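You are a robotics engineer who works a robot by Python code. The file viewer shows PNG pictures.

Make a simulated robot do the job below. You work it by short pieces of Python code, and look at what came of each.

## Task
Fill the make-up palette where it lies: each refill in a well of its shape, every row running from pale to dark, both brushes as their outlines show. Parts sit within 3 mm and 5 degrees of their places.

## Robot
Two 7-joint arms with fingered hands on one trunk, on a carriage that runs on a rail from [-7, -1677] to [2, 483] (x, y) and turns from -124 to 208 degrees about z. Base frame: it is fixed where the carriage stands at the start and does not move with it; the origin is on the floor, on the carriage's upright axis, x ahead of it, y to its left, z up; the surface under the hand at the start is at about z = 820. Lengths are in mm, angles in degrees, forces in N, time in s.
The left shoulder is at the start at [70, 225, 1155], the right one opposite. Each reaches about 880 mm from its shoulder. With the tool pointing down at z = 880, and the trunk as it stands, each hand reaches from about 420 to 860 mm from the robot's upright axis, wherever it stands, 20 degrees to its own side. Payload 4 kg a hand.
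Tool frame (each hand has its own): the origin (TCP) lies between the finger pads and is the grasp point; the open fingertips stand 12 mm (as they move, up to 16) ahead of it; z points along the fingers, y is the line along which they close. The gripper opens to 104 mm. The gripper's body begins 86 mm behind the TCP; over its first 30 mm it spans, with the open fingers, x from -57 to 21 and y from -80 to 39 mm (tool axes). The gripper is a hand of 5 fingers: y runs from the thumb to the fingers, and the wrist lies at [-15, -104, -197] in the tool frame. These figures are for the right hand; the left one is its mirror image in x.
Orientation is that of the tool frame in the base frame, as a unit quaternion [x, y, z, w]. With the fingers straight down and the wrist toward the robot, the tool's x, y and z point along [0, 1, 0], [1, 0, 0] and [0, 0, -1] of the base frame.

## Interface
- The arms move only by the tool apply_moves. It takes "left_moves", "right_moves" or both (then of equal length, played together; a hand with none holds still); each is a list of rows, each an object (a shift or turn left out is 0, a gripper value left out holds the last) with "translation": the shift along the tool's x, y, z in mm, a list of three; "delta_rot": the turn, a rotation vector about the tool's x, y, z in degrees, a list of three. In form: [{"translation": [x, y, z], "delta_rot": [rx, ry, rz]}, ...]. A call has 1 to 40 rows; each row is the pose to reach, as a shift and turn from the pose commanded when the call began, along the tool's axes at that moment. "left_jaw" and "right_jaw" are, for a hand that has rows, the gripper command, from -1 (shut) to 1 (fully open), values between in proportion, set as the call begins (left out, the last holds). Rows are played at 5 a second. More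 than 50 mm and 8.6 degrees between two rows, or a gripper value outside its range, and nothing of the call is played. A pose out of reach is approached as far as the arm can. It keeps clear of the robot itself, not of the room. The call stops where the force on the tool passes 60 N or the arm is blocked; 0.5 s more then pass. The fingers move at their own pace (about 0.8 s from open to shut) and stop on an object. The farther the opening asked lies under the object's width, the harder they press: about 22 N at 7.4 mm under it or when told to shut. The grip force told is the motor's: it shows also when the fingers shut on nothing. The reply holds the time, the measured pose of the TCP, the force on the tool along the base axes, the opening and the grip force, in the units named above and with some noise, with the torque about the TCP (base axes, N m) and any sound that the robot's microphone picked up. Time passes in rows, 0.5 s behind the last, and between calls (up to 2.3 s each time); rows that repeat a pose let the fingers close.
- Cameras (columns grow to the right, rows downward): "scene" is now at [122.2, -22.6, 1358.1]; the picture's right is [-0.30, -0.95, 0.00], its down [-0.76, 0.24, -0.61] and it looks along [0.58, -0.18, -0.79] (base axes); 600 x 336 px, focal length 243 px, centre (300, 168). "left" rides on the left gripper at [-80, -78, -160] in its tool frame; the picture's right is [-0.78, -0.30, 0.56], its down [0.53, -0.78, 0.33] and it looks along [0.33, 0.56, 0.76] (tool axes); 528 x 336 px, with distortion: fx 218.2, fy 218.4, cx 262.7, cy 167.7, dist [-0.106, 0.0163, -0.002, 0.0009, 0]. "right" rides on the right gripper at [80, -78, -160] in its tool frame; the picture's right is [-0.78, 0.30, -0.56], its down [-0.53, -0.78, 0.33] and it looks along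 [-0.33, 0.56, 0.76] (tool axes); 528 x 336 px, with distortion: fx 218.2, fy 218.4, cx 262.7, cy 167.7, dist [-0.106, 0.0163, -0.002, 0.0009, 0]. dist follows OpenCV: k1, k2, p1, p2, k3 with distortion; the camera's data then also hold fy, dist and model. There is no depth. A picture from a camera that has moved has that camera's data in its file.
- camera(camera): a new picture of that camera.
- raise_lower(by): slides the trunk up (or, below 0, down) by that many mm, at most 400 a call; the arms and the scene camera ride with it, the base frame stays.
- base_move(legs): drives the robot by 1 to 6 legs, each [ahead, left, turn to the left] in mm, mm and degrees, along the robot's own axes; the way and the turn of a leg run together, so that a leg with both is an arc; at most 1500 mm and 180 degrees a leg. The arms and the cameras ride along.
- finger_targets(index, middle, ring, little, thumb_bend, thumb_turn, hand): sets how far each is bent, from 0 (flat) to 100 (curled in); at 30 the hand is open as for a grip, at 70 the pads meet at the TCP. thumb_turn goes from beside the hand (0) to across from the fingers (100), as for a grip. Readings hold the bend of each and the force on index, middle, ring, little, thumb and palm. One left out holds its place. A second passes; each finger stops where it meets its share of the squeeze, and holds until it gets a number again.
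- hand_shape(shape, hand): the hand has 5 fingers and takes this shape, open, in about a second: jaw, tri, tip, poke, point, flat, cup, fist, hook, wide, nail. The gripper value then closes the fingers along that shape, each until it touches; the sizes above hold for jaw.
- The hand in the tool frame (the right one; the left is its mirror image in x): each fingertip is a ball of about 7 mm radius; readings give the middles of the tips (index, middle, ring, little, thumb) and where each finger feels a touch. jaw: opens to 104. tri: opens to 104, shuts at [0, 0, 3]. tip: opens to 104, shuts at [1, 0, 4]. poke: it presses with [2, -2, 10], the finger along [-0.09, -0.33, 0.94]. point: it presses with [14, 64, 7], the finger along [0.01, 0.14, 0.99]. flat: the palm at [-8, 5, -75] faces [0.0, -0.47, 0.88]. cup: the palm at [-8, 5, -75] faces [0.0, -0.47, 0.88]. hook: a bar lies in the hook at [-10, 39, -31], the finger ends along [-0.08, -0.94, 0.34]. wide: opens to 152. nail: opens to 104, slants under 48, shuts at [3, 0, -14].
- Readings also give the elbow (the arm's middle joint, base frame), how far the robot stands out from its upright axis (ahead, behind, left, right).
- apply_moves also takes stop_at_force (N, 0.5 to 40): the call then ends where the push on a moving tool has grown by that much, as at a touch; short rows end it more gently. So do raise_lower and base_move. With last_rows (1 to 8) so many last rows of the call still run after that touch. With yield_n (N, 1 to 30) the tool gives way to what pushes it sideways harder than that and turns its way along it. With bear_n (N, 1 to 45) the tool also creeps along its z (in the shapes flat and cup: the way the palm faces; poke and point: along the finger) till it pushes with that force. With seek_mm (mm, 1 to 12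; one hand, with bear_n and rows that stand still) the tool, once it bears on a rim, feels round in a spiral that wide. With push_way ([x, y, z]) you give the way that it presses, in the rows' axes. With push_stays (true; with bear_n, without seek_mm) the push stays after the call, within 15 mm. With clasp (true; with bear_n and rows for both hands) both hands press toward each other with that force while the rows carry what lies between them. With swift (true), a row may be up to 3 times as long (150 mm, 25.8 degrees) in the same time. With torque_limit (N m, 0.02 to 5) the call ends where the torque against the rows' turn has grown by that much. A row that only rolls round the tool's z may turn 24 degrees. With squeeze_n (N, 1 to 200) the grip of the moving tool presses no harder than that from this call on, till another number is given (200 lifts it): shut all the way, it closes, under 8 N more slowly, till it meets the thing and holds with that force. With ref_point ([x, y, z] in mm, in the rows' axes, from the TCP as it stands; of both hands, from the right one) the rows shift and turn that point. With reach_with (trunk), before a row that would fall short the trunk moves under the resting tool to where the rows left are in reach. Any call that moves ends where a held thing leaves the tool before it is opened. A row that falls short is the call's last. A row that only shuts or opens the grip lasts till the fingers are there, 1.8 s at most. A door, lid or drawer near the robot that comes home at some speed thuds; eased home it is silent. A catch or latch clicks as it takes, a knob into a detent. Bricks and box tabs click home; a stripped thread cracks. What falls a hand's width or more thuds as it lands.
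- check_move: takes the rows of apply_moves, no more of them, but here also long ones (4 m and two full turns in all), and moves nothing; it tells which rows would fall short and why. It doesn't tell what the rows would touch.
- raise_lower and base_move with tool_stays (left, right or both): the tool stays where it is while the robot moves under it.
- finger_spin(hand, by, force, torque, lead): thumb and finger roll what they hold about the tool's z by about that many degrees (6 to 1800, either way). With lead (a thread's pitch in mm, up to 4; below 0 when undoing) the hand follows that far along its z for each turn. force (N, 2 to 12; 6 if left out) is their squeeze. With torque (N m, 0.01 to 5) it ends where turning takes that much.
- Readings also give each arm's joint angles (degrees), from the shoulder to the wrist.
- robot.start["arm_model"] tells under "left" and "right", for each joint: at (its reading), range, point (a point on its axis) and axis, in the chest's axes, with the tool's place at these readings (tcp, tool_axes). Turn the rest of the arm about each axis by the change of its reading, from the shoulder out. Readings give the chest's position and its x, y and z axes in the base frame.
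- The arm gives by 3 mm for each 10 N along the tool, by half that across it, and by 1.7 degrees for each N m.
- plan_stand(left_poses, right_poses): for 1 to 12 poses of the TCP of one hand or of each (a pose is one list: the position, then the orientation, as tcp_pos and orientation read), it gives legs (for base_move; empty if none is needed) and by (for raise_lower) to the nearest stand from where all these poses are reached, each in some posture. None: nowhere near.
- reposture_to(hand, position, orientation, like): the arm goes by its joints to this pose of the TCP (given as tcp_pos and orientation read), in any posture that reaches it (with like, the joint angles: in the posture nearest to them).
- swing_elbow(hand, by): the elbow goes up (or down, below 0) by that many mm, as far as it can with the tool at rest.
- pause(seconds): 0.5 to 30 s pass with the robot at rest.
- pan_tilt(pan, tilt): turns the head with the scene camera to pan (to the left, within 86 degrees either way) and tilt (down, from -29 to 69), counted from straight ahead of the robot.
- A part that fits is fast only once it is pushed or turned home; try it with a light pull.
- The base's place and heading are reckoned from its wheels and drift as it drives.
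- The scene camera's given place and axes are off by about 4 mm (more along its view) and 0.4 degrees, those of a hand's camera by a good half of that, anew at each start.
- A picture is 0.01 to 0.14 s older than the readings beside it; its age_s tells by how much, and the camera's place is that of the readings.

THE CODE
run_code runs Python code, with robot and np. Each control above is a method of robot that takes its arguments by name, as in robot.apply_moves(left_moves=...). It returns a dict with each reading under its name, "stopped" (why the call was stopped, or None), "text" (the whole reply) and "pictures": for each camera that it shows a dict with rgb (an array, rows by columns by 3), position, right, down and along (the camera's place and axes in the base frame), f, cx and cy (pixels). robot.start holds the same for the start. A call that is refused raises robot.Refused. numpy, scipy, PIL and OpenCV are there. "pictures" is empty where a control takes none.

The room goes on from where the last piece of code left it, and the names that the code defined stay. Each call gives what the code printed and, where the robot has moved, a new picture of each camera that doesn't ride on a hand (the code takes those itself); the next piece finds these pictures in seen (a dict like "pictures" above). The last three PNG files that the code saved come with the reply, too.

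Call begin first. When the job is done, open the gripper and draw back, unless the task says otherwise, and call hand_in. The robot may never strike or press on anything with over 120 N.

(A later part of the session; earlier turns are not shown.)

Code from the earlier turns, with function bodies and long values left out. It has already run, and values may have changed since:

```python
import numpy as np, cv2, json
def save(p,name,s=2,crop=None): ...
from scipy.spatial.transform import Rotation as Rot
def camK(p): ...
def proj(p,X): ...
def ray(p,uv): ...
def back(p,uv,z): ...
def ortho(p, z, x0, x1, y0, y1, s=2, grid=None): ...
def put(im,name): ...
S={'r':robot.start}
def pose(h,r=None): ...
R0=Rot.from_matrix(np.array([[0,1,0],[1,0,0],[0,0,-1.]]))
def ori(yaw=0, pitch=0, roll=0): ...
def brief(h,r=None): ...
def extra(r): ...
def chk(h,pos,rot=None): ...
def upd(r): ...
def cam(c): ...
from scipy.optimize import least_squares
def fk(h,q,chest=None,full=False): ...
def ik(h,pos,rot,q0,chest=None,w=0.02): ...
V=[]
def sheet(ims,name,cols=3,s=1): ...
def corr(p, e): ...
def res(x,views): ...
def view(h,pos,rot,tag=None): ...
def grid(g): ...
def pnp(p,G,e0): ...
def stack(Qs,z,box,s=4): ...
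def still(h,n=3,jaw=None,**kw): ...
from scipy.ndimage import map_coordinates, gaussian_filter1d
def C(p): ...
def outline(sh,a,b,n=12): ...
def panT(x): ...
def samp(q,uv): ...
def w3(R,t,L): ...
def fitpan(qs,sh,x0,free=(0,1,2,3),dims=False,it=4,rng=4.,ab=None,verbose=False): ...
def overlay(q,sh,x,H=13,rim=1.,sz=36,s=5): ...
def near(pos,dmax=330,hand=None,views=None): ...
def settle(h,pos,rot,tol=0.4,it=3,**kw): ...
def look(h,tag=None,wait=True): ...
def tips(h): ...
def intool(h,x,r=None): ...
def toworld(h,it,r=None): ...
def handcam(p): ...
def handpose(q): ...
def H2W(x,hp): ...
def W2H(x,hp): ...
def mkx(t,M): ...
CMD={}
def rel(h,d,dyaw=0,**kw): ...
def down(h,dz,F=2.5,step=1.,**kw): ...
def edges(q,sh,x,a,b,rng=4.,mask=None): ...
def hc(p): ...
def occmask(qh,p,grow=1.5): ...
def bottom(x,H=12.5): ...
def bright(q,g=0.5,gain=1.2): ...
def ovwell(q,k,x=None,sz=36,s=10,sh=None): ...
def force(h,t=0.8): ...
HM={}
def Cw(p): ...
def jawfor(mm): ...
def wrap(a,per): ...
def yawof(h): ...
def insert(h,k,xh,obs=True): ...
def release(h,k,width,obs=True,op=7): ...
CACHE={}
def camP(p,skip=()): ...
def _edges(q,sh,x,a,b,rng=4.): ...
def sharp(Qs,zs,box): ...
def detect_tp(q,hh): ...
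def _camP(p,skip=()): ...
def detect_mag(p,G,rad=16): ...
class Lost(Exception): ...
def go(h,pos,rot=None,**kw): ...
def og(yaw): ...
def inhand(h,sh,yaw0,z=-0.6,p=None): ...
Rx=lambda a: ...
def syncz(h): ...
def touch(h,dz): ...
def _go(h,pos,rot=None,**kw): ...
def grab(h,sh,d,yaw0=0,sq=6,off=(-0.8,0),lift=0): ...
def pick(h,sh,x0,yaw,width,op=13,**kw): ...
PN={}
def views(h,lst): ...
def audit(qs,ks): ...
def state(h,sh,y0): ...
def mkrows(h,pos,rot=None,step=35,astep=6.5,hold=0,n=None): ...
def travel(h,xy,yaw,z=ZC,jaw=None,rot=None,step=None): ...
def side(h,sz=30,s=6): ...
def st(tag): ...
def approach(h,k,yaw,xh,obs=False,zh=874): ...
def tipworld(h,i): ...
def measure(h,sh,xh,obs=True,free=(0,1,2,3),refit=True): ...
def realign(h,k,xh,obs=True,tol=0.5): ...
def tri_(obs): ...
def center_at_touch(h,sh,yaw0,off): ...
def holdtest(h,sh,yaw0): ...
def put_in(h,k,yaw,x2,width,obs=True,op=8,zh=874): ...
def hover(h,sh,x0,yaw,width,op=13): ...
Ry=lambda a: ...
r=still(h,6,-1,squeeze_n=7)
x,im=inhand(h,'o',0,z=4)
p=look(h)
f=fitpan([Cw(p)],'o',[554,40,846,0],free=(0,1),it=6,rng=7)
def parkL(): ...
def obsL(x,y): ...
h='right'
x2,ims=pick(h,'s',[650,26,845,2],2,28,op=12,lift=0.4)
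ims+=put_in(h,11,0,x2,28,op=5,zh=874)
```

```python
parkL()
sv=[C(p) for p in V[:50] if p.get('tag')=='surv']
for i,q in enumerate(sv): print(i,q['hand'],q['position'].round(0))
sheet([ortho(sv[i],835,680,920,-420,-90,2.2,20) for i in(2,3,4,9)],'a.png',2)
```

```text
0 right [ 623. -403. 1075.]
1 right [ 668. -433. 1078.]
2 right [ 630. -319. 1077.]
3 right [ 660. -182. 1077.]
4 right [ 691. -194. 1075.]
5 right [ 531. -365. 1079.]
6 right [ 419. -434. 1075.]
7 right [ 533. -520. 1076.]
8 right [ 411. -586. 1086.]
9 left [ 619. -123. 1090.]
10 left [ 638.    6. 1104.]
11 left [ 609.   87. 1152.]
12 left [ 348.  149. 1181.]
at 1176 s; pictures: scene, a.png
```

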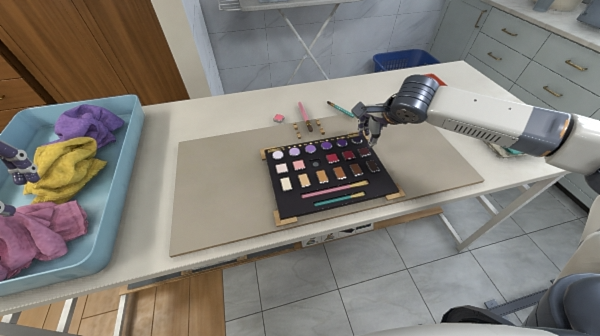

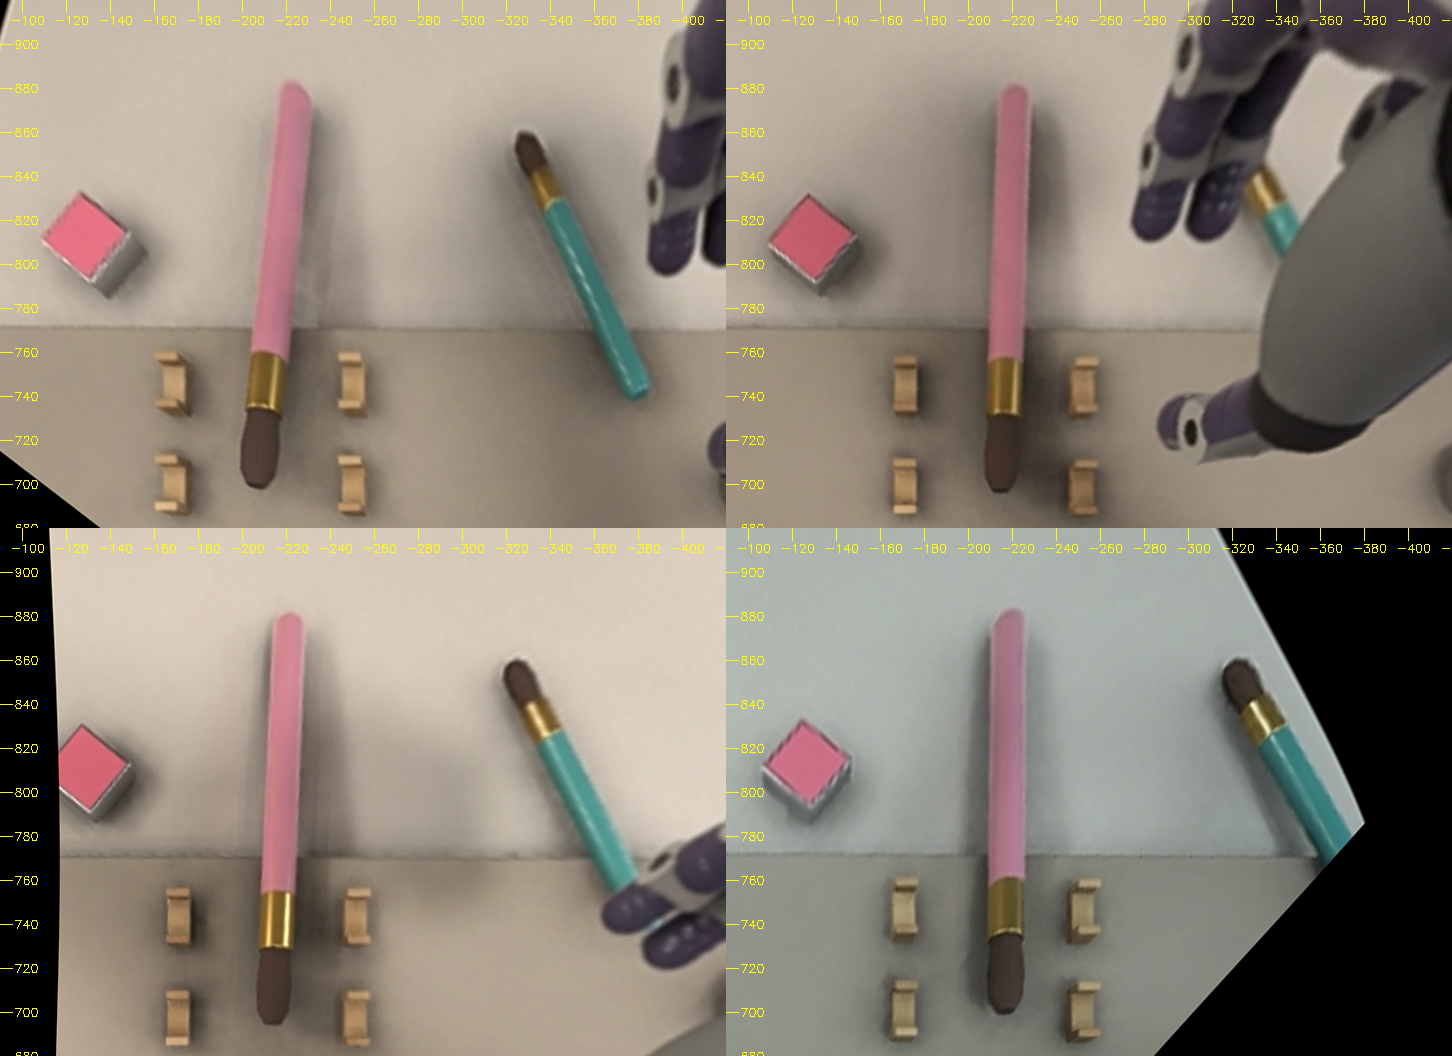

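```python
def chroma(c,kind):
    c=c.astype(np.float32); s=c.sum(-1)+30
    return ((c[...,0]+c[...,2])/2-c[...,1])/s*10 if kind=='pink' else ((c[...,1]+c[...,2])/2-c[...,0])/s*4
def brush_obs(q,kind,A_,B_,rng=13,n=24):
    out=[]; ax=(B_-A_)/np.linalg.norm(B_-A_); H_,W_=q['rgb'].shape[:2]
    for u in np.linspace(0,1,n):
        X=A_+(B_-A_)*u; v=X-q['position']; nn=np.cross(ax,v); nn/=np.linalg.norm(nn)
        ss=np.arange(-rng-4,rng+4,0.1); UV=proj(q,X+ss[:,None]*nn)
        if UV.min()<2 or UV[:,0].max()>W_-3 or UV[:,1].max()>H_-3: continue
        if 'occ' in q and q['occ'][UV[::20,1].astype(int),UV[::20,0].astype(int)][3:-3].any(): continue
        ch=gaussian_filter1d(chroma(samp(q,UV[None])[0],kind),4); hi=np.percentile(ch,85); lo=np.percentile(ch,15)
        if hi-lo<0.25: continue
        m=ch>(hi+lo)/2; idx=np.where(m)[0]; w=(idx[-1]-idx[0])*0.1
        if m[idx[0]:idx[-1]].mean()<0.9 or not (11<w<17.5 if kind=='pink' else 8.5<w<14): continue
        out.append((UV[(idx[0]+idx[-1])//2],w,u))
    return out
def fitaxis(qs,kind,A_,B_,it=3,freez=True,rng=13):
    A_=np.array(A_,float);B_=np.array(B_,float)
    for k in range(it):
        obs=[(q,brush_obs(q,kind,A_,B_,rng)) for q in qs]; obs=[(q,o) for q,o in obs if len(o)>=4]
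        if not obs: return None
        rays=[ray(q,[a[0] for a in o]) for q,o in obs]
        ax=(B_-A_)/np.linalg.norm(B_-A_); e1=np.cross([0,0,1],ax); e1/=np.linalg.norm(e1); e2=np.cross(ax,e1)
        def un(v): return A_+v[0]*e1+v[2]*e2,B_+v[1]*e1+v[3]*e2
        def f(v):
            a,b=un(v); d=(b-a)/np.linalg.norm(b-a); o=[]
            for c,D in rays:
                N=np.cross(D,d); N/=np.linalg.norm(N,axis=1,keepdims=True); o.append(N@(c-a))
            return np.r_[np.concatenate(o),v[2:]*(0.01 if freez else 100)]
        s=least_squares(f,np.zeros(4),loss='soft_l1',f_scale=0.4); A_,B_=un(s.x)
    return dict(A=A_,B=B_,n=[len(o) for q,o in obs],w=np.median([a[1] for q,o in obs for a in o]),rms=np.median(np.abs(s.fun))*1.48,qs=[q for q,o in obs])
def profile(q,A_,B_,lo=-70,hi=150):
    ax=(B_-A_)/np.linalg.norm(B_-A_); v=(A_+B_)/2-q['position']; nn=np.cross(ax,v); nn/=np.linalg.norm(nn)
    ss=np.arange(lo,hi,1/6); tt=np.arange(-14,14,1/6)
    uv=proj(q,A_+ss[None,:,None]*ax+tt[:,None,None]*nn).astype(np.float32)
    im=cv2.remap(np.ascontiguousarray(q['rgb']),uv[...,0],uv[...,1],cv2.INTER_CUBIC)
    for a in range(int(np.ceil(lo/10)*10),int(hi),10):
        c=int((a-lo)*6); cv2.line(im,(c,0),(c,14),(255,255,0),1); cv2.putText(im,str(a),(c-10,26),0,0.35,(255,255,0),1)
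    im[84,::6]=(255,255,255); return im
for q in sv: q['occ']=HM[q['hand']]
BP=fitaxis(sv,'pink',[762,-216,840],[872,-220,828]); print({k:v for k,v in BP.items() if k!='qs'})
BT=fitaxis(sv,'teal',[822,-343,831],[745,-379,842]); print({k:v for k,v in BT.items() if k!='qs'})
sheet([profile(sv[i],BP['A'],BP['B'],-80,140) for i in(2,4,9)]+[profile(sv[i],BT['A'],BT['B'],-80,140) for i in(0,2,4)],'a.png',1)
```

```text
{'A': array([ 762.20825491, -216.1995673 ,  841.97604687]), 'B': array([ 872.19489991, -221.67962219,  830.34565582]), 'n': [23, 24, 24, 24, 24, 24], 'w': np.float64(14.3), 'rms': np.float64(0.5835658202076336)}
{'A': array([ 822.6901456 , -344.62612403,  830.54584063]), 'B': array([ 743.50319385, -375.67123579,  842.41871249]), 'n': [24, 11, 24, 18, 24, 24, 8], 'w': np.float64(11.8), 'rms': np.float64(0.2893460940638942)}
at 1176 s; pictures: a.png
```

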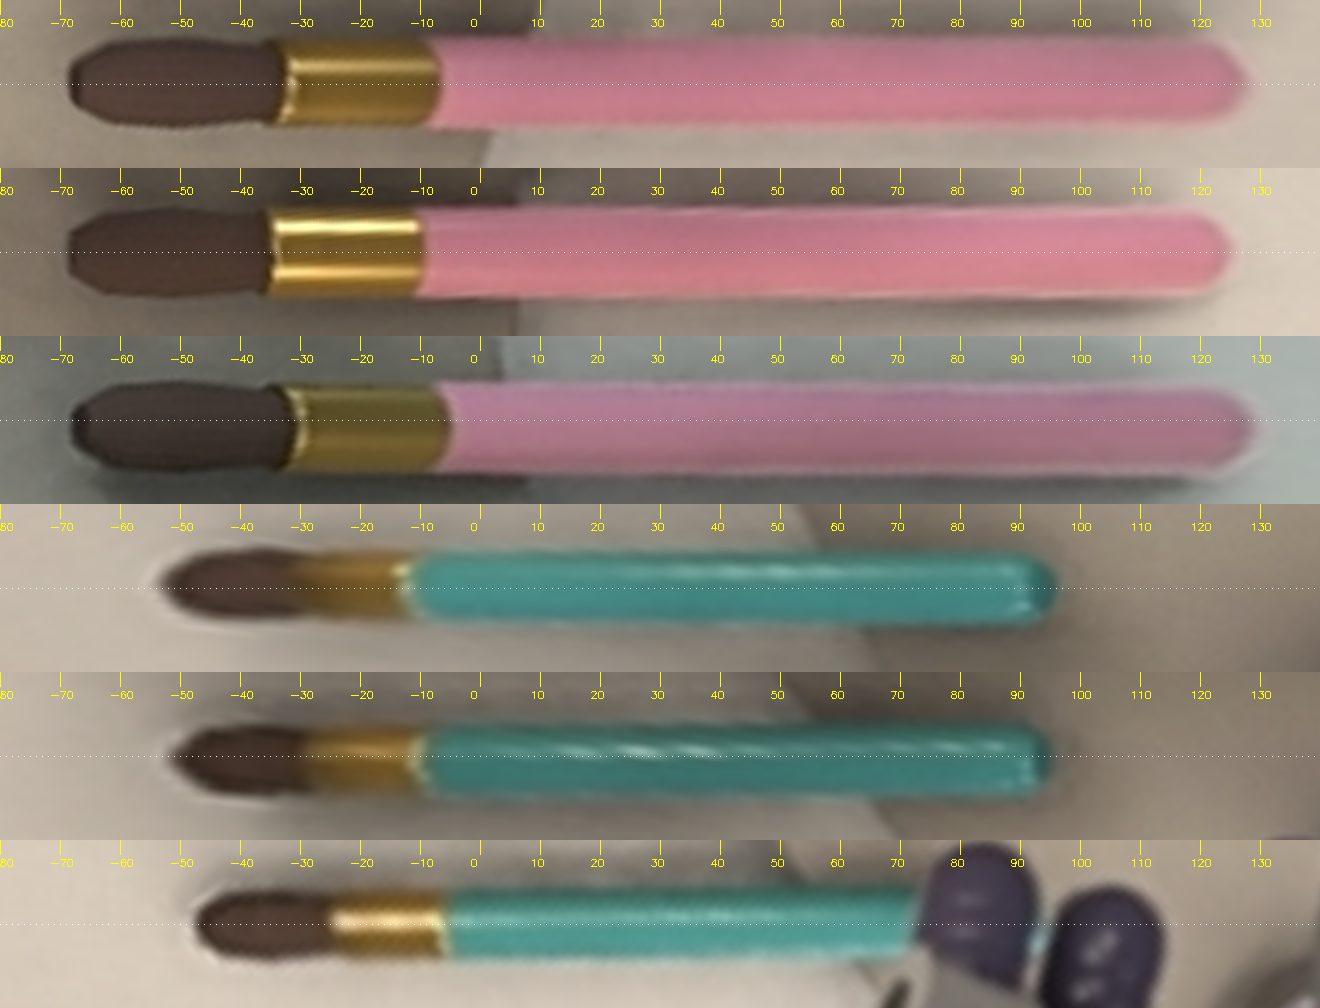

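```python
def PS(p,R): return list(map(float,p))+R.as_quat().tolist()
def gripR(B,head_at_A=True,flip=False,frac=1.0):
    ax=(B['B']-B['A']); ax/=np.linalg.norm(ax)   # from head to handle end
    x=-ax if flip else ax; x=x*[1,1,frac]; x/=np.linalg.norm(x)
    y=np.cross([0,0,-1.],x); y/=np.linalg.norm(y); z=np.cross(x,y)
    return Rot.from_matrix(np.c_[x,y,z])
pP=np.array([790,-217.6,841.]); pT=np.array([802,-352.8,835.]); 
RP=gripR(BP); RT=gripR(BT)
for R in(RP,RT): m=R.as_matrix(); print(np.degrees(np.arctan2(m[1,1],m[0,1])),m[:,2])
slotP=PS([463.3,-209.2,858],ori(0)); slotT=PS([431.4,-209,858],ori(0)); s3p=PS([813.8,-126.5,831],og(-39.8)); s3w=PS([565,-184,858],og(0))
rest1=PS([700,-211,852],ori(0)); rest2=PS([745,-211,852],ori(0))
for name,kw in [('s3',dict(right_poses=[s3p,s3w])),('pinkR',dict(right_poses=[PS(pP,RP),slotP])),('pinkR+s3',dict(right_poses=[PS(pP,RP),slotP,s3p,s3w])),('pinkR+rest',dict(right_poses=[PS(pP,RP),rest1,s3p,s3w])),('tealR',dict(right_poses=[PS(pT,RT),slotT])),('tealR+rest',dict(right_poses=[PS(pT,RT),rest1])),('tealflip',dict(right_poses=[PS(pT,gripR(BT,flip=True))])),('pinkL',dict(left_poses=[PS(pP,RP),slotP])),('all',dict(right_poses=[PS(pP,RP),slotP,s3p,s3w,PS(pT,RT),slotT]))]:
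    try: print(name,robot.plan_stand(**kw)['text'])
    except robot.Refused as e: print(name,'refused',e)
```

```text
-92.85238794964584 [-0.10489841  0.00522653 -0.99446921]
111.40757939016522 [-0.1287117  -0.05046121 -0.99039738]
s3 legs: [[0.0, 0.0, 60.0]]
by: 0.0
pinkR legs: [[0.0, 0.0, 60.0]]
by: 0.0
pinkR+s3 legs: [[0.0, 0.0, 60.0]]
by: 0.0
pinkR+rest legs: [[0.0, 0.0, 60.0]]
by: -100.0
tealR legs: None
by: None
tealR+rest legs: None
by: None
tealflip legs: [[-0.6, -150.0, 0.0], [0.0, 0.0, 60.0]]
by: -100.0
pinkL legs: [[0.0, 0.0, -60.0]]
by: -100.0
all legs: None
by: None
at 1176 s; pictures: scene
```

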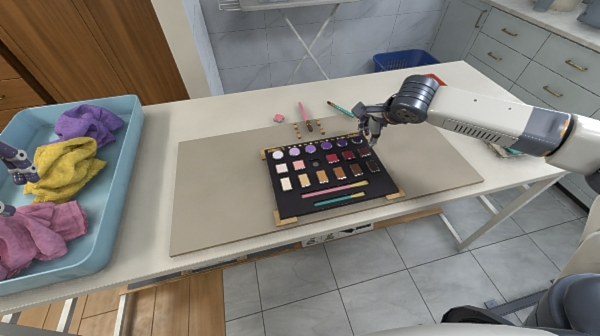

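```python
go('right',[600,-300,960],og(0),hold=1)
ims=[]
for pn,tl in[(80,45),(80,15),(45,35)]:
    upd(robot.pan_tilt(pan=pn,tilt=tl)); ims.append(cam('scene')['rgb'])
ims.append(cam('left')['rgb'])
sheet(ims,'a.png',2,1.3); print(S['r']['left_elbow'],S['r']['left_tcp_pos'],S['r']['stands out'])
```

```text
[113.1, 562.2, 1176.8] [429.8, 329.7, 1078.9] [662.0, 228.0, 703.0, 1898.0]
at 1182 s; pictures: scene, a.png
```

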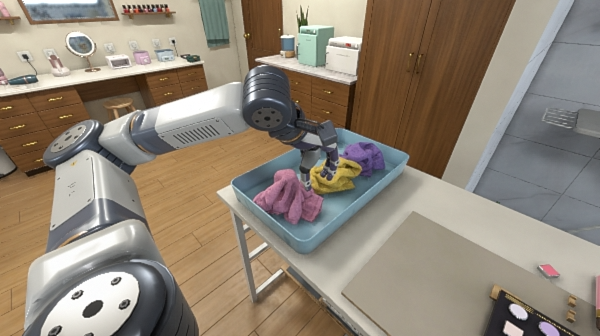

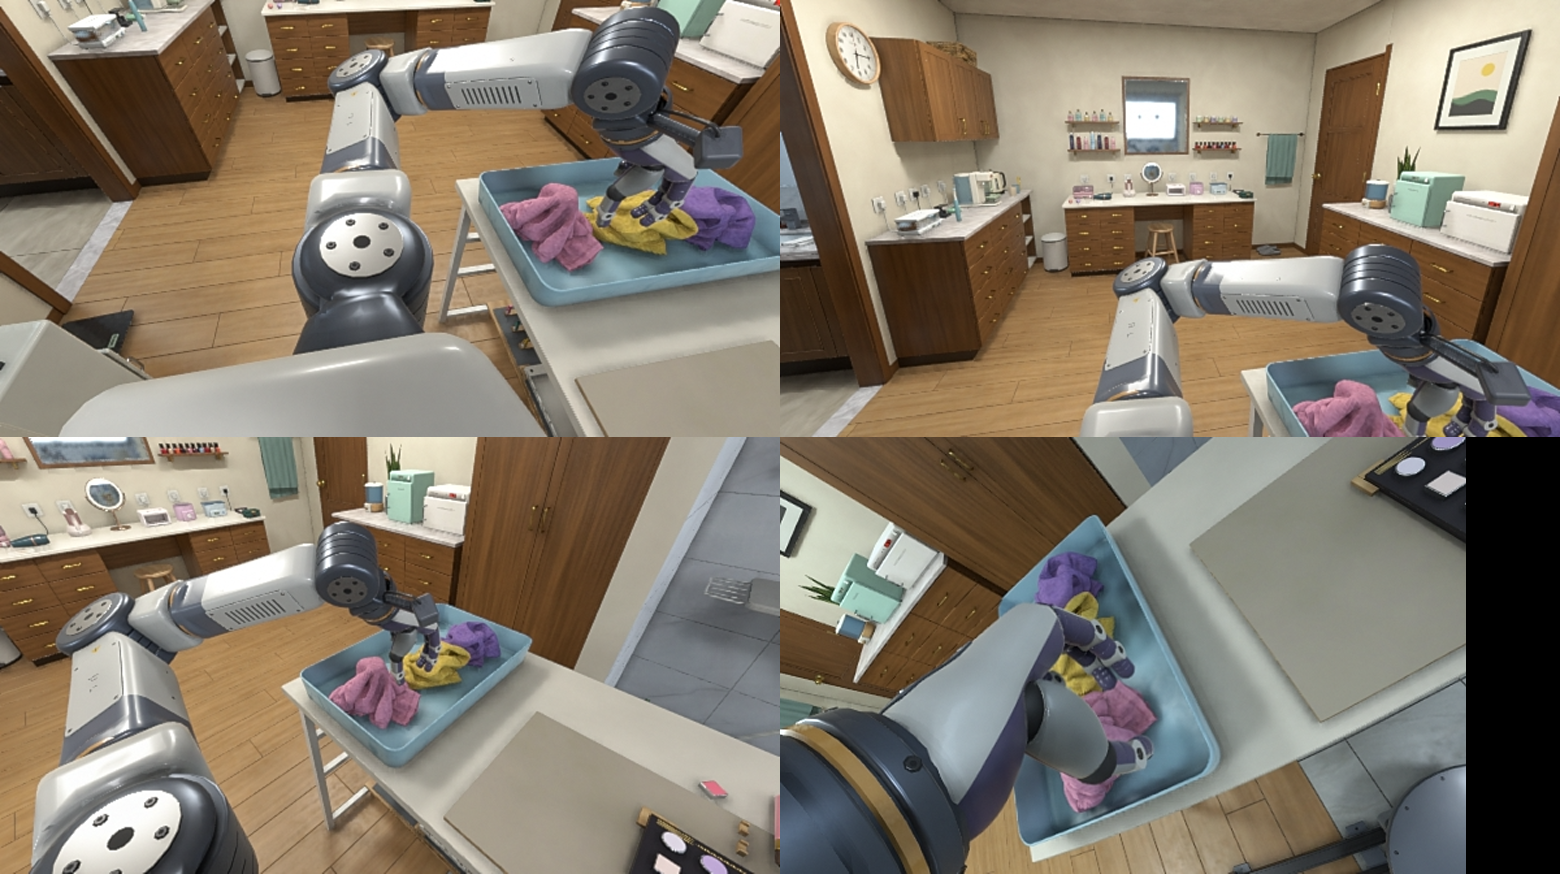

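```python
def ikb(h,pos,R,th,y0=0,dz=0,q0=None):
    Z=Rot.from_euler('z',-th,degrees=True)
    return ik(h,Z.apply(np.array(pos)-[0,y0,0]),Z*R,np.array(q0 if q0 is not None else [55,50,-60,80,50,-70,30.]),chest=[0,0,1155+dz])
for th in(25,35,45):
    print('heading',th)
    for name,pp,R in[('s3',[813.8,-126.5,831],og(-39.8)),('s3 well',[565,-184,858],og(0)),('pink',pP,RP),('pink upright',pP,gripR(BP,frac=0)),('slotP',[463,-209,858],ori(0)),('slotT',[431,-209,858],ori(0)),('tealflip',pT,gripR(BT,flip=True)),('teal upright',pT,gripR(BT,frac=0))]:
        x,e=ikb('right',pp,R,th); print('  ',name,x.round(0),round(e,1))
```

```text
heading 25
   s3 [ 61.  40. -57.  62.  28. -84.  81.] 0.0
   s3 well [ 47.  90. -68. 130.  37. -64.  82.] 0.0
   pink [  74.   29.  -64.   22.   35. -101.  105.] 0.0
   pink upright [  68.   35.  -58.   39.   31. -104.  113.] 0.0
   slotP [ 52. 103. -82. 141.  35. -56.  86.] 23.7
   slotT [ 52. 106. -84. 141.  38. -50.  82.] 45.3
   tealflip [ 65.  49. -59.  40.  33. -87.  81.] 0.0
   teal upright [  74.   48.  -47.    7.   86.  -93. -130.] 63.6
heading 35
   s3 [ 52.  57. -53.  73.  33. -85.  86.] 0.0
   s3 well [ 57. 106. -85. 134.  34. -55.  88.] 0.0
   pink [  63.   50.  -54.   44.   36. -108.  111.] 0.0
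   pink upright [  58.   54.  -51.   54.   36. -108.  117.] 0.0
   slotP [ 62. 121. -99. 141.  34. -43.  83.] 34.5
   slotT [  65.  126. -105.  141.   37.  -36.   76.] 53.3
   tealflip [ 54.  67. -55.  52.  41. -88.  86.] 0.0
   teal upright [  68.   61.  -43.    7.   88.  -96. -132.] 54.5
heading 45
   s3 [ 45.  76. -56.  80.  43. -79.  94.] 0.0
   s3 well [  69.  123. -102.  136.   32.  -50.   86.] 0.0
   pink [  51.   68.  -51.   55.   48. -107.  116.] 0.0
   pink upright [  48.   72.  -52.   63.   50. -104.  124.] 0.0
   slotP [  76.  143. -114.  141.   38.  -37.   67.] 34.3
   slotT [  63.  144. -116.  141.   24.  -22.   81.] 49.5
   tealflip [ 45.  85. -63.  58.  58. -80.  92.] 0.0
   teal upright [  54.   73.  -38.    7.   97.  -98. -135.] 51.3
at 1182 s; pictures: none, as the robot has not moved
```

```python
q00=[65,40,-45,35,82,-98,-100.]
for th,y0,dz in[(30,-200,-60),(30,-300,-60),(40,-250,-60),(40,-350,-60),(50,-350,-60),(50,-250,-100),(40,-400,0),(60,-400,-60)]:
    o=[]
    for name,pp,R in[('teal up',[799,-354,836],gripR(BT,frac=0)),('rest',[745,-211,852],ori(0))]:
        x,e=ikb('right',pp,R,th,y0,dz,q00 if name!='rest' else None); o.append((name,x.round(0).tolist(),round(e,1)))
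    print(th,y0,dz,o)
for fr in(0,0.5):
    print(robot.plan_stand(right_poses=[PS([799,-354,836],gripR(BT,frac=fr)),PS([799,-354,880],gripR(BT,frac=fr)),rest2])['text'])
print(chk('right',[431,-209,858],ori(0))['text'].split('\n')[0],chk('right',[463,-209,858],ori(0))['text'].split('\n')[0])
```

```text
30 -200 -60 [('teal up', [81.0, 39.0, -41.0, 7.0, 80.0, -100.0, -113.0], np.float64(16.8)), ('rest', [59.0, 53.0, -53.0, 92.0, 40.0, -82.0, 60.0], np.float64(0.0))]
30 -300 -60 [('teal up', [81.0, 31.0, -43.0, 7.0, 82.0, -96.0, -106.0], np.float64(13.2)), ('rest', [65.0, 38.0, -57.0, 82.0, 34.0, -86.0, 63.0], np.float64(0.0))]
40 -250 -60 [('teal up', [74.0, 51.0, -40.0, 16.0, 86.0, -102.0, -107.0], np.float64(0.0)), ('rest', [55.0, 63.0, -51.0, 96.0, 42.0, -83.0, 67.0], np.float64(0.0))]
40 -350 -60 [('teal up', [74.0, 44.0, -39.0, 21.0, 86.0, -98.0, -98.0], np.float64(0.0)), ('rest', [62.0, 47.0, -54.0, 86.0, 35.0, -88.0, 68.0], np.float64(0.0))]
50 -350 -60 [('teal up', [56.0, 63.0, -32.0, 38.0, 97.0, -97.0, -91.0], np.float64(0.0)), ('rest', [55.0, 64.0, -51.0, 95.0, 40.0, -87.0, 73.0], np.float64(0.0))]
50 -250 -100 [('teal up', [58.0, 71.0, -32.0, 34.0, 99.0, -104.0, -98.0], np.float64(0.0)), ('rest', [56.0, 84.0, -54.0, 104.0, 52.0, -80.0, 71.0], np.float64(0.0))]
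40 -400 0 [('teal up', [75.0, 35.0, -41.0, 7.0, 85.0, -89.0, -104.0], np.float64(5.3)), ('rest', [60.0, 38.0, -57.0, 76.0, 30.0, -83.0, 70.0], np.float64(0.0))]
60 -400 -60 [('teal up', [39.0, 76.0, -27.0, 45.0, 111.0, -90.0, -88.0], np.float64(0.0)), ('rest', [52.0, 75.0, -52.0, 96.0, 45.0, -85.0, 79.0], np.float64(0.0))]
legs: [[-1.5, -378.9, 0.0], [0.0, 0.0, 60.0]]
by: -100.0
legs: None
by: None
every row is in reach every row is in reach
at 1182 s; pictures: scene
```

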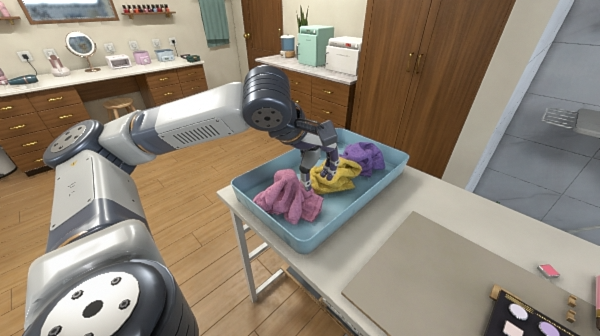

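```python
upd(robot.pan_tilt(pan=86,tilt=40)); pL=cam('scene')
upd(robot.pan_tilt(pan=-86,tilt=40)); pR=cam('scene')
sheet([pL,pR],'a.png',1,2.2)
print(pL['position'],pL['along'])
for z in(0,820,1000):
    print(z,back(pL,[(30,270),(80,290),(60,260)],z).round(0).tolist())
```

```text
[  56.2   85.8 1387. ] [ 0.0549  0.7648 -0.6419]
0 [[-1487.0, 915.0, 0.0], [-1120.0, 773.0, 0.0], [-1353.0, 969.0, 0.0]]
820 [[-574.0, 425.0, 820.0], [-425.0, 367.0, 820.0], [-520.0, 447.0, 820.0]]
1000 [[-374.0, 317.0, 1000.0], [-272.0, 277.0, 1000.0], [-337.0, 332.0, 1000.0]]
at 1187 s; pictures: scene, a.png
```

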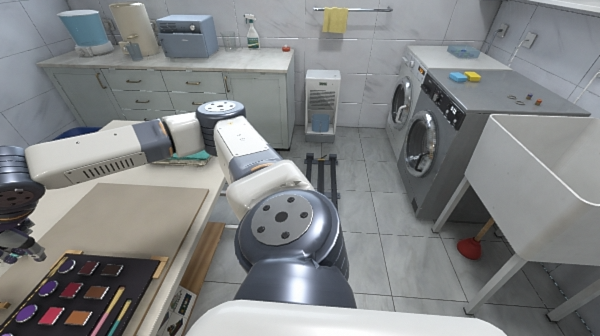

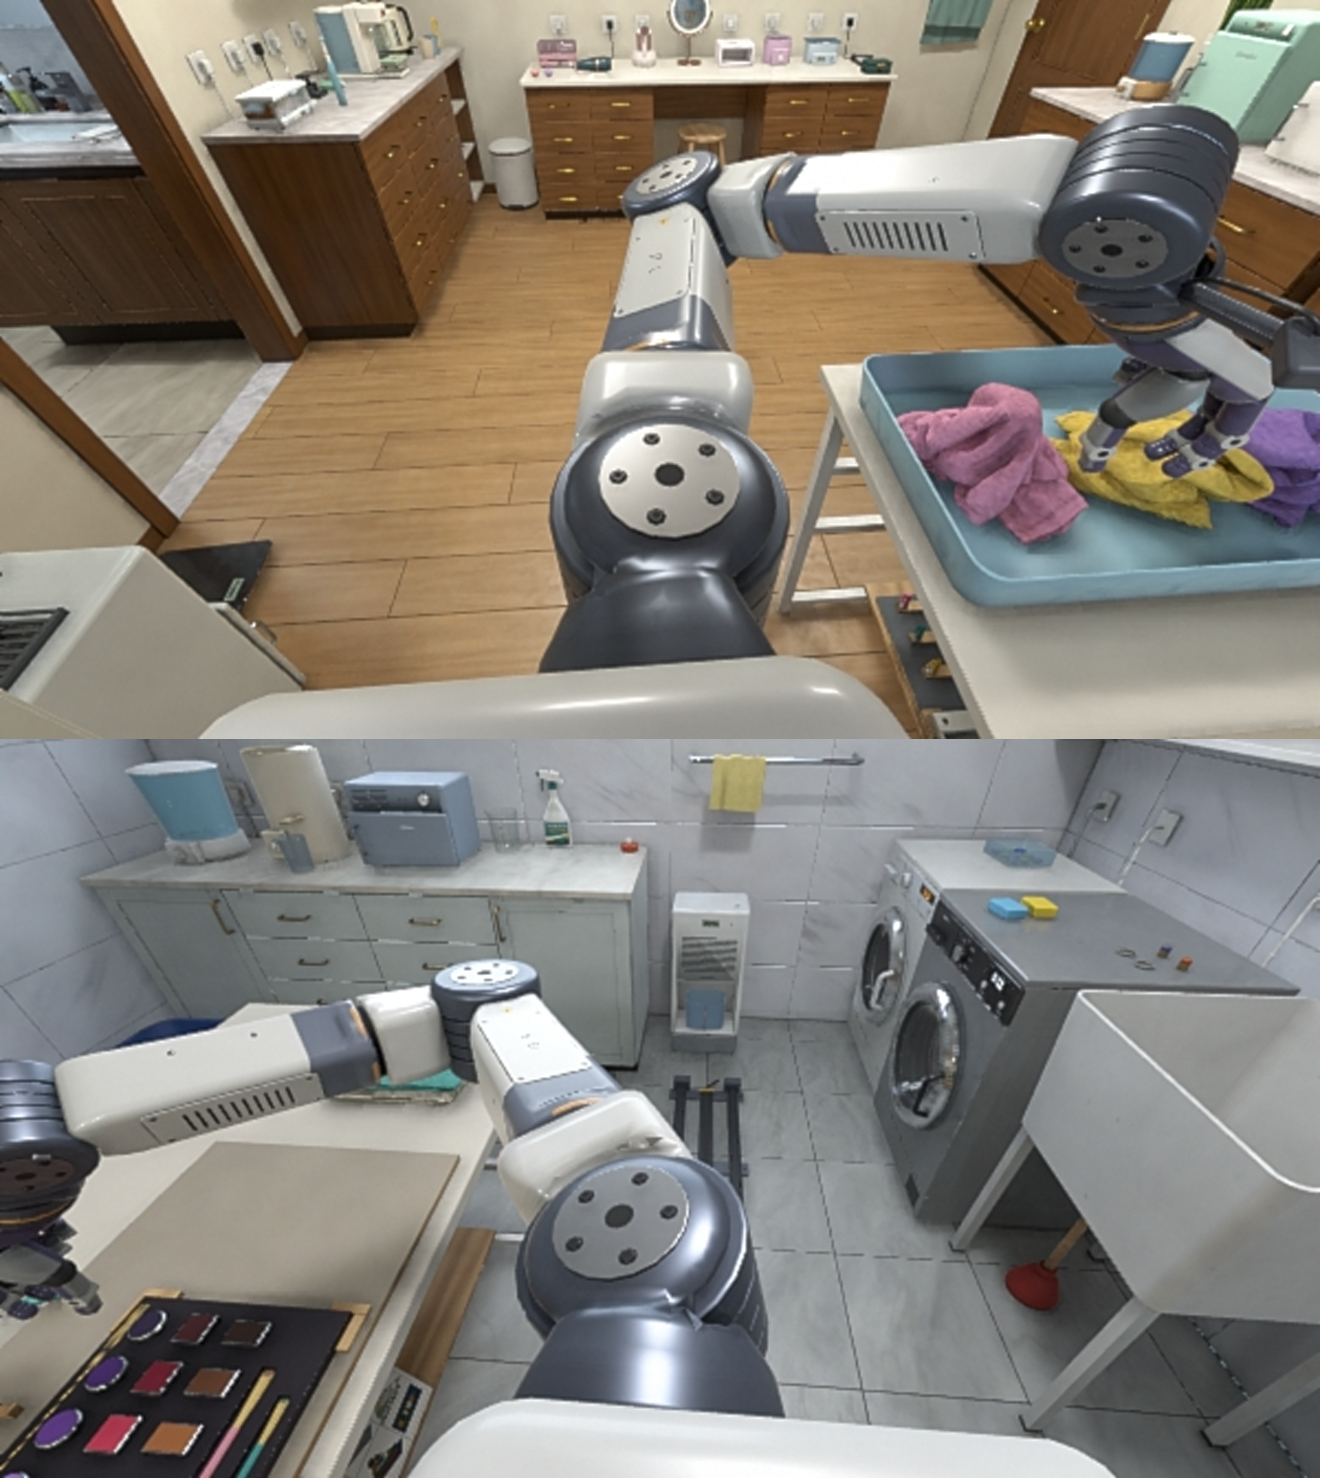

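```python
upd(robot.pan_tilt(pan=-45,tilt=45))
go('left',[500,190,1110],ori(-30),hold=1); upd(robot.swing_elbow(hand='left',by=-80)); print(S['r']['left_elbow'])
go('right',[520,-480,980],og(-30),hold=1)
def resync():
    for hh in('left','right'):
        p=cam(hh); p['hand']=hh; hp=handpose(C(p)); a,R=pose(hh)
        CMD[hh]=[(hp[0]+a)/2,Rot.concatenate([hp[1]*R0,R]).mean()]
    CACHE.clear()
r=upd(robot.base_move(legs=[[0,0,30]])); print(r['robot x, y, heading'],r['chest position'],r['chest axes'],extra(r)); resync(); print(brief('right'),brief('left'))
go('right',[620,-260,940],ori(0),hold=2)
p=look('right'); q,n,rm=camP(p); print(n,rm,handpose(q)[0]-handpose(Cw(p))[0],(handpose(q)[1]*handpose(Cw(p))[1].inv()).as_rotvec(degrees=True))
put(ortho(Cw(p),855,480,700,-380,-40,3,20),'a.png')
```

```text
[297.1, 474.8, 1108.6]
[0.0, -0.2, 29.4] [-0.2, -0.5, 1165.8] [[0.8721, 0.4892, 0.0001], [-0.4892, 0.8721, 0.0006], [0.0002, -0.0006, 1.0]] []
right t=1195 pos [ 690.2 -165.4  977.6] yaw -0.8 zax [ 0.011 -0.    -1.   ] F [0.4, -0.6, 0.0] open 33.1 gf 0.0 stop=None left t=1195 pos [ 343.2  406.5 1111.6] yaw -0.5 zax [ 0.  0. -1.] F [-0.1, 0.3, 0.5] open 40.7 gf 0.1 stop=None
7 0.20746695106401705 [-0.4886725   0.91976277  1.80358873] [-0.25075171  0.00309433  0.12621872]
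at 1197 s; pictures: scene, a.png
```

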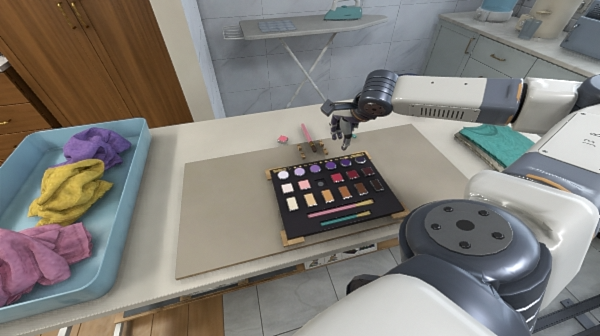

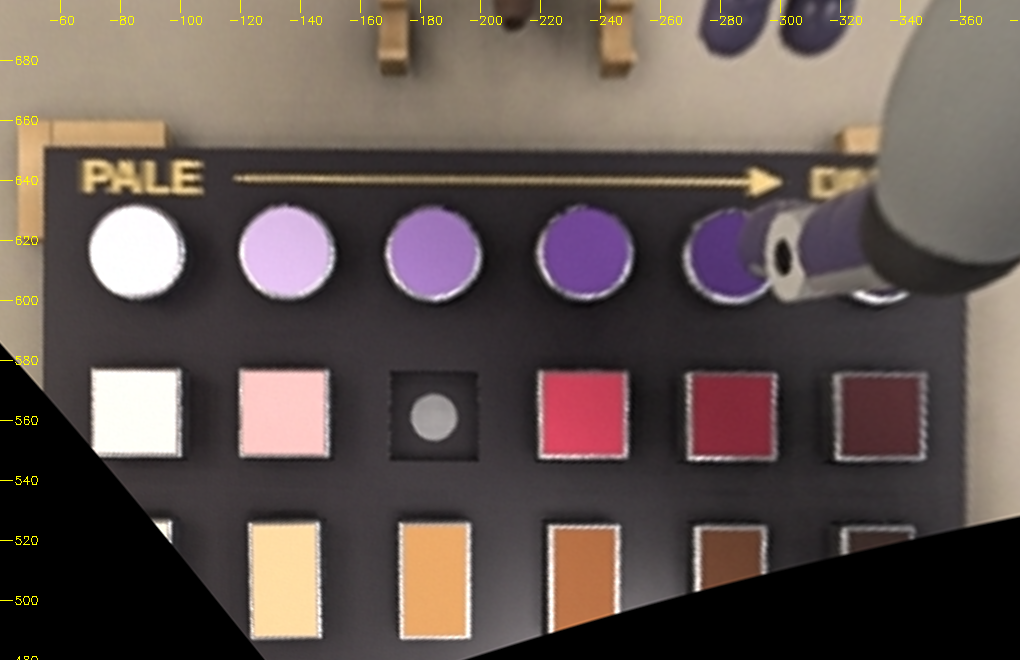

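```python
h='right'
go(h,[790,-130,900],og(-39.8),hold=1)
print(chk(h,[813.8,-126.5,831],og(-39.8))['text'].split('\n')[0])
x2,ims=pick(h,'s',[813,-126.5,833,50.2],-39.8,28,op=12,lift=0.4)
rel(h,[0,0,14],step=6); z=CMD[h][0][2]; print(z)
go(h,[790,-80,z],og(-30),step=12,astep=4); go(h,[700,20,z],og(0),step=12,astep=4,hold=1)
down(h,16,2.5,1); still(h,4,jawfor(42)); rel(h,[0,0,20],step=8); rel(h,[0,0,35])
PN['s3']=np.array([696,20,845,0,0,0])
sheet(ims,'a.png',4)
```

```text
every row is in reach
hover fit [ 812.1 -126.   833.    50.7] 45 0.16 offset [  0.2   0.3 -26.4] 0.3
 touch z 832.1 [0.0, 0.0, 0.0, 0.0, 2.1, 0.0] centring [-0.1 -0.7 -1. ]
F [-0.6, 0.3, 3.4] open 23.5 gf 6.0 stop=None tips [[9.3, 19.0, 4.8], [-8.9, 20.1, 2.8], [-0.3, -21.7, 2.6]] ff [4.1, 2.2, 0.0, 0.0, 8.1, 0.0] touch [[9.3, 14.0, 5.5], [-8.6, 1
in hand [-1.96 -0.89  1.    1.95] 38 0.24 finger centre -1.1
in hand [-1.95 -0.91  1.    2.14] 38 0.27 finger centre -1.1
  openings 23.5 [23.2, 23.2] creep [ 0.   -0.02] tips [[9.3, 19.0, 4.8], [-8.9, 20.1, 2.8], [-0.3, -21.7, 2.6]] ff [3.5, 2.3, 0.0, 0.1, 6.1, 0.0] tou
853.5
at 1226 s; pictures: scene, a.png
```

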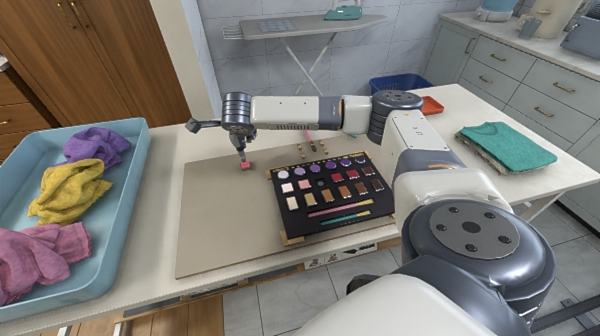

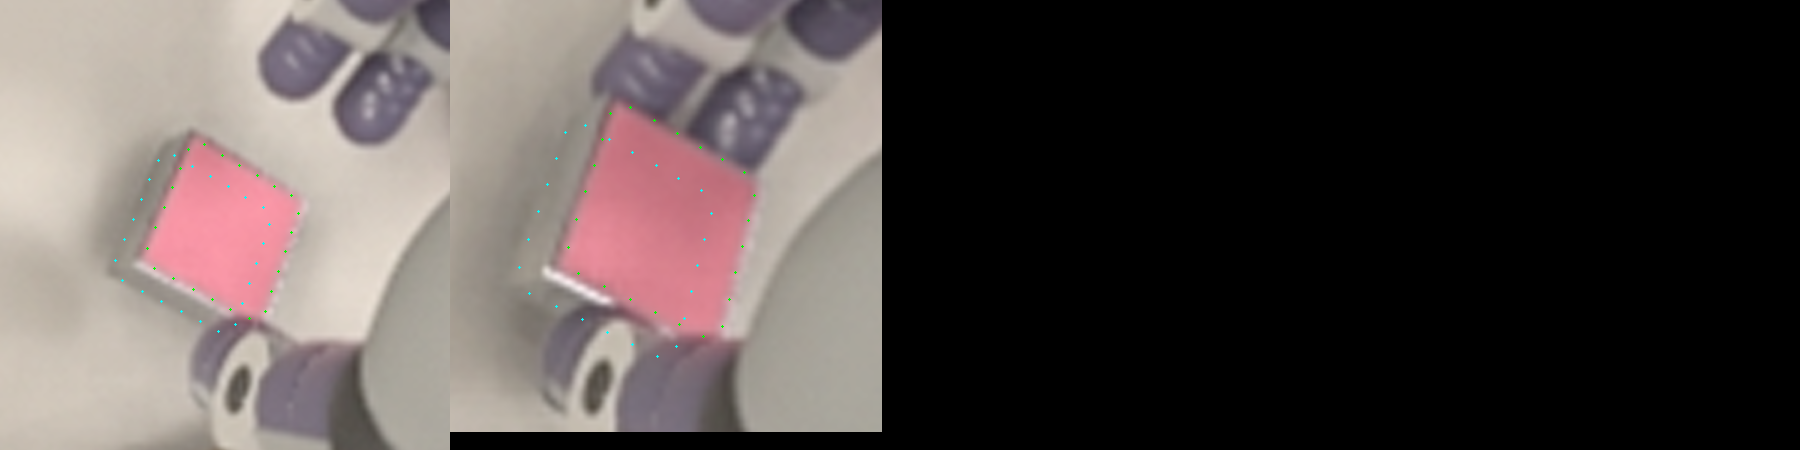

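```python
BV=[]
for pos,o in [([715,-130,900],(-60,-30,0)),([740,-280,900],(-20,0,0)),([770,-260,900],(-60,0,0)),([790,-220,885],(-92.8,0,0))]:
    t=chk(h,pos,ori(*o))['text'].split('\n')[0]; print(t[:200])
    if not t.startswith('every'): continue
    go(h,pos,ori(*o),hold=2,step=25,astep=5); p=look(h); q=Cw(p); q['occ']=HM[h]; BV.append(q)
sheet(BV,'a.png',2,1.5)
def zoom(q,X,sz=40,s=8,pts=None):
    uv=proj(q,np.array(X,float)); u0,v0=int(uv[0])-sz,int(uv[1])-sz
    im=cv2.warpAffine(np.ascontiguousarray(q['rgb']),np.array([[s,0,-s*u0],[0,s,-s*v0]],float),(2*sz*s,2*sz*s),flags=cv2.INTER_CUBIC)
    if pts is not None:
        for u in (proj(q,np.array(pts,float))-[u0,v0])*s: cv2.circle(im,(int(round(u[0])),int(round(u[1]))),2,(0,255,0),-1)
    return im
pts=[[x+dx,-171+dy,z] for x in(699,745) for dx in(-10,0,10) for dy in(4,) for z in(832,840,848)]
sheet([zoom(q,[722,-171,840],pts=pts) for q in BV[:2]],'b.png',2)
```

```text
every row is in reach
every row is in reach
every row is in reach
every row is in reach
at 1238 s; pictures: scene, a.png, b.png
```

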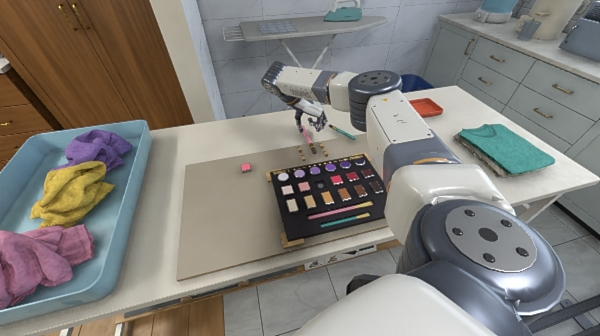

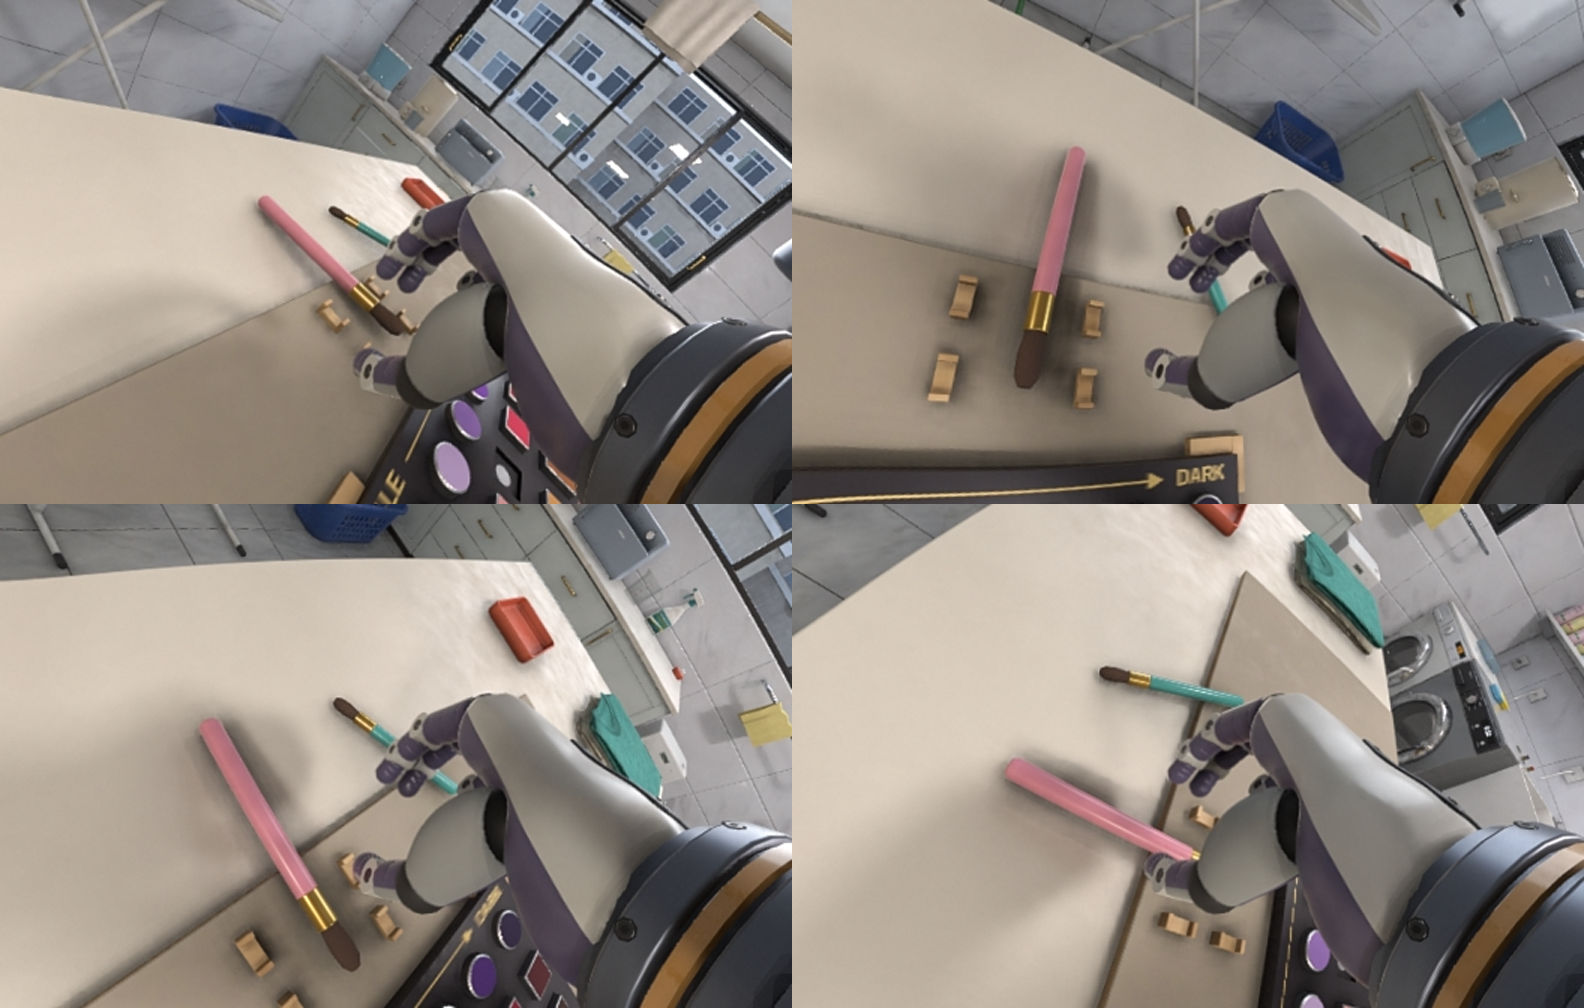

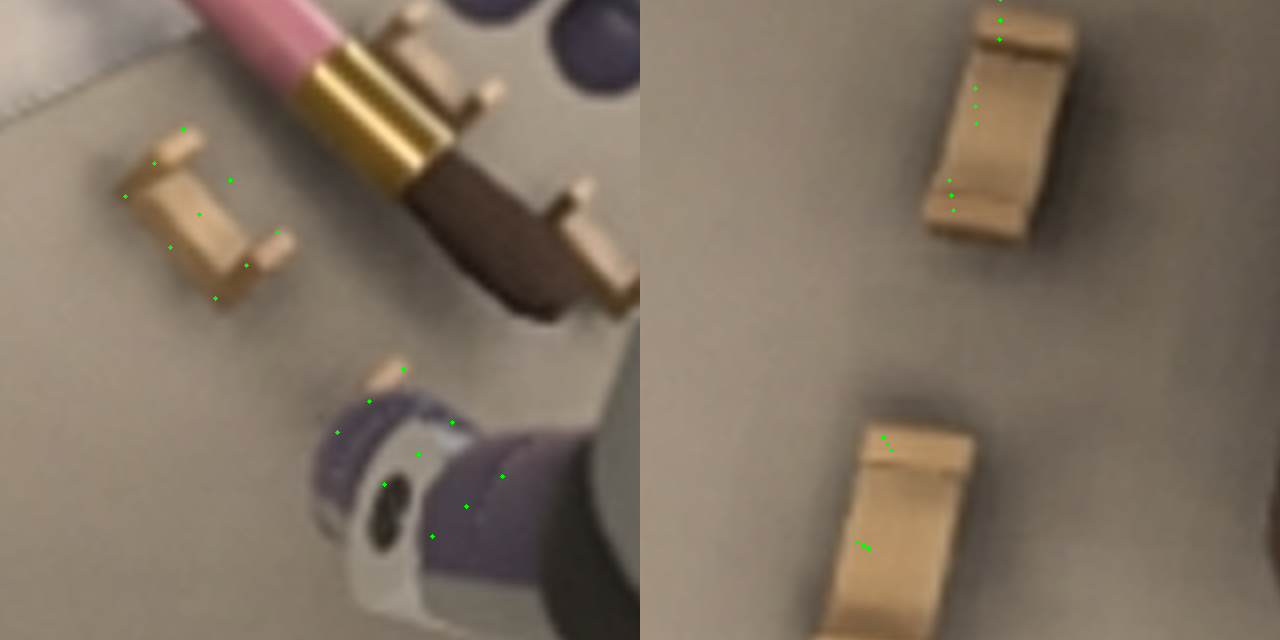

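```python
f=fitaxis(BV,'pink',BP['A'],BP['B']); print({k:v for k,v in f.items() if k!='qs'})
def axis_in_hand(h,kind,z,yr=(22,75),x0=-1.5,slope=0.,freez=False,p=None):
    p=p or look(h); qh=hc(p); qh['occ']=qh['occ']|0
    f=fitaxis([qh],kind,[x0,yr[0],z+slope*yr[0]],[x0,yr[1],z+slope*yr[1]],freez=False,rng=11)
    if f is None: return None,qh
    d=(f['B']-f['A']); d/=np.linalg.norm(d); f['x0']=(f['A']-d*f['A'][1]/d[1])[0]; f['yaw']=np.degrees(np.arctan2(-d[0],d[1]))
    print('  axis x0 %.1f yaw %.1f width %.1f n %s rms %.2f'%(f['x0'],f['yaw'],f['w'],f['n'],f['rms']))
    return f,qh
still(h,2,jawfor(34))
print(chk(h,[790,-217.6,832],RP)['text'].split('\n')[0])
go(h,[792,-217.6,862],RP,step=10,hold=2)
fa,qh=axis_in_hand(h,'pink',-24.5,(15,75))
RH=CMD[h][1]*R0.inv()
rel(h,RH.apply([fa['x0']+1.3,0,-20]),fa['yaw'],step=8,hold=1)
r=touch(h,16); print(brief(h),tips(h))
rel(h,[0,0,7.0],step=4,hold=2)
fa,qh=axis_in_hand(h,'pink',-2.2,(18,75))
im=zoom(qh,[0,40,-2],sz=90,s=4,pts=[[fa['x0'],0,-2.2],fa['A'],fa['B']]); put(im,'a.png')
```

```text
{'A': array([ 762.13915902, -214.56663022,  840.55318456]), 'B': array([ 872.13335729, -220.22160995,  829.07673086]), 'n': [24, 24, 24, 17], 'w': np.float64(14.8), 'rms': np.float64(0.1490504539181374)}
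every row is in reach
  axis x0 -1.2 yaw 0.0 width 15.2 n [24] rms 0.14
right t=1246 pos [ 790.5 -217.6  831.4] yaw -92.9 zax [-0.108  0.003 -0.994] F [1.6, 0.7, 2.9] open 35.1 gf 0.0 stop=None tips [[9.4, 24.4, 3.7], [-8.3, 23.7, 3.8], [-0.3, -24.9, 3.2]] ff [2.5, 1.5, 0.0, 0.1, 0.1, 0.1] touch [[13.1, 25.1, 12.4], [-13.9, 24.7, 3.4], None, None, None]
  axis x0 -2.5 yaw 0.1 width 15.1 n [24] rms 0.14
at 1247 s; pictures: scene, a.png
```

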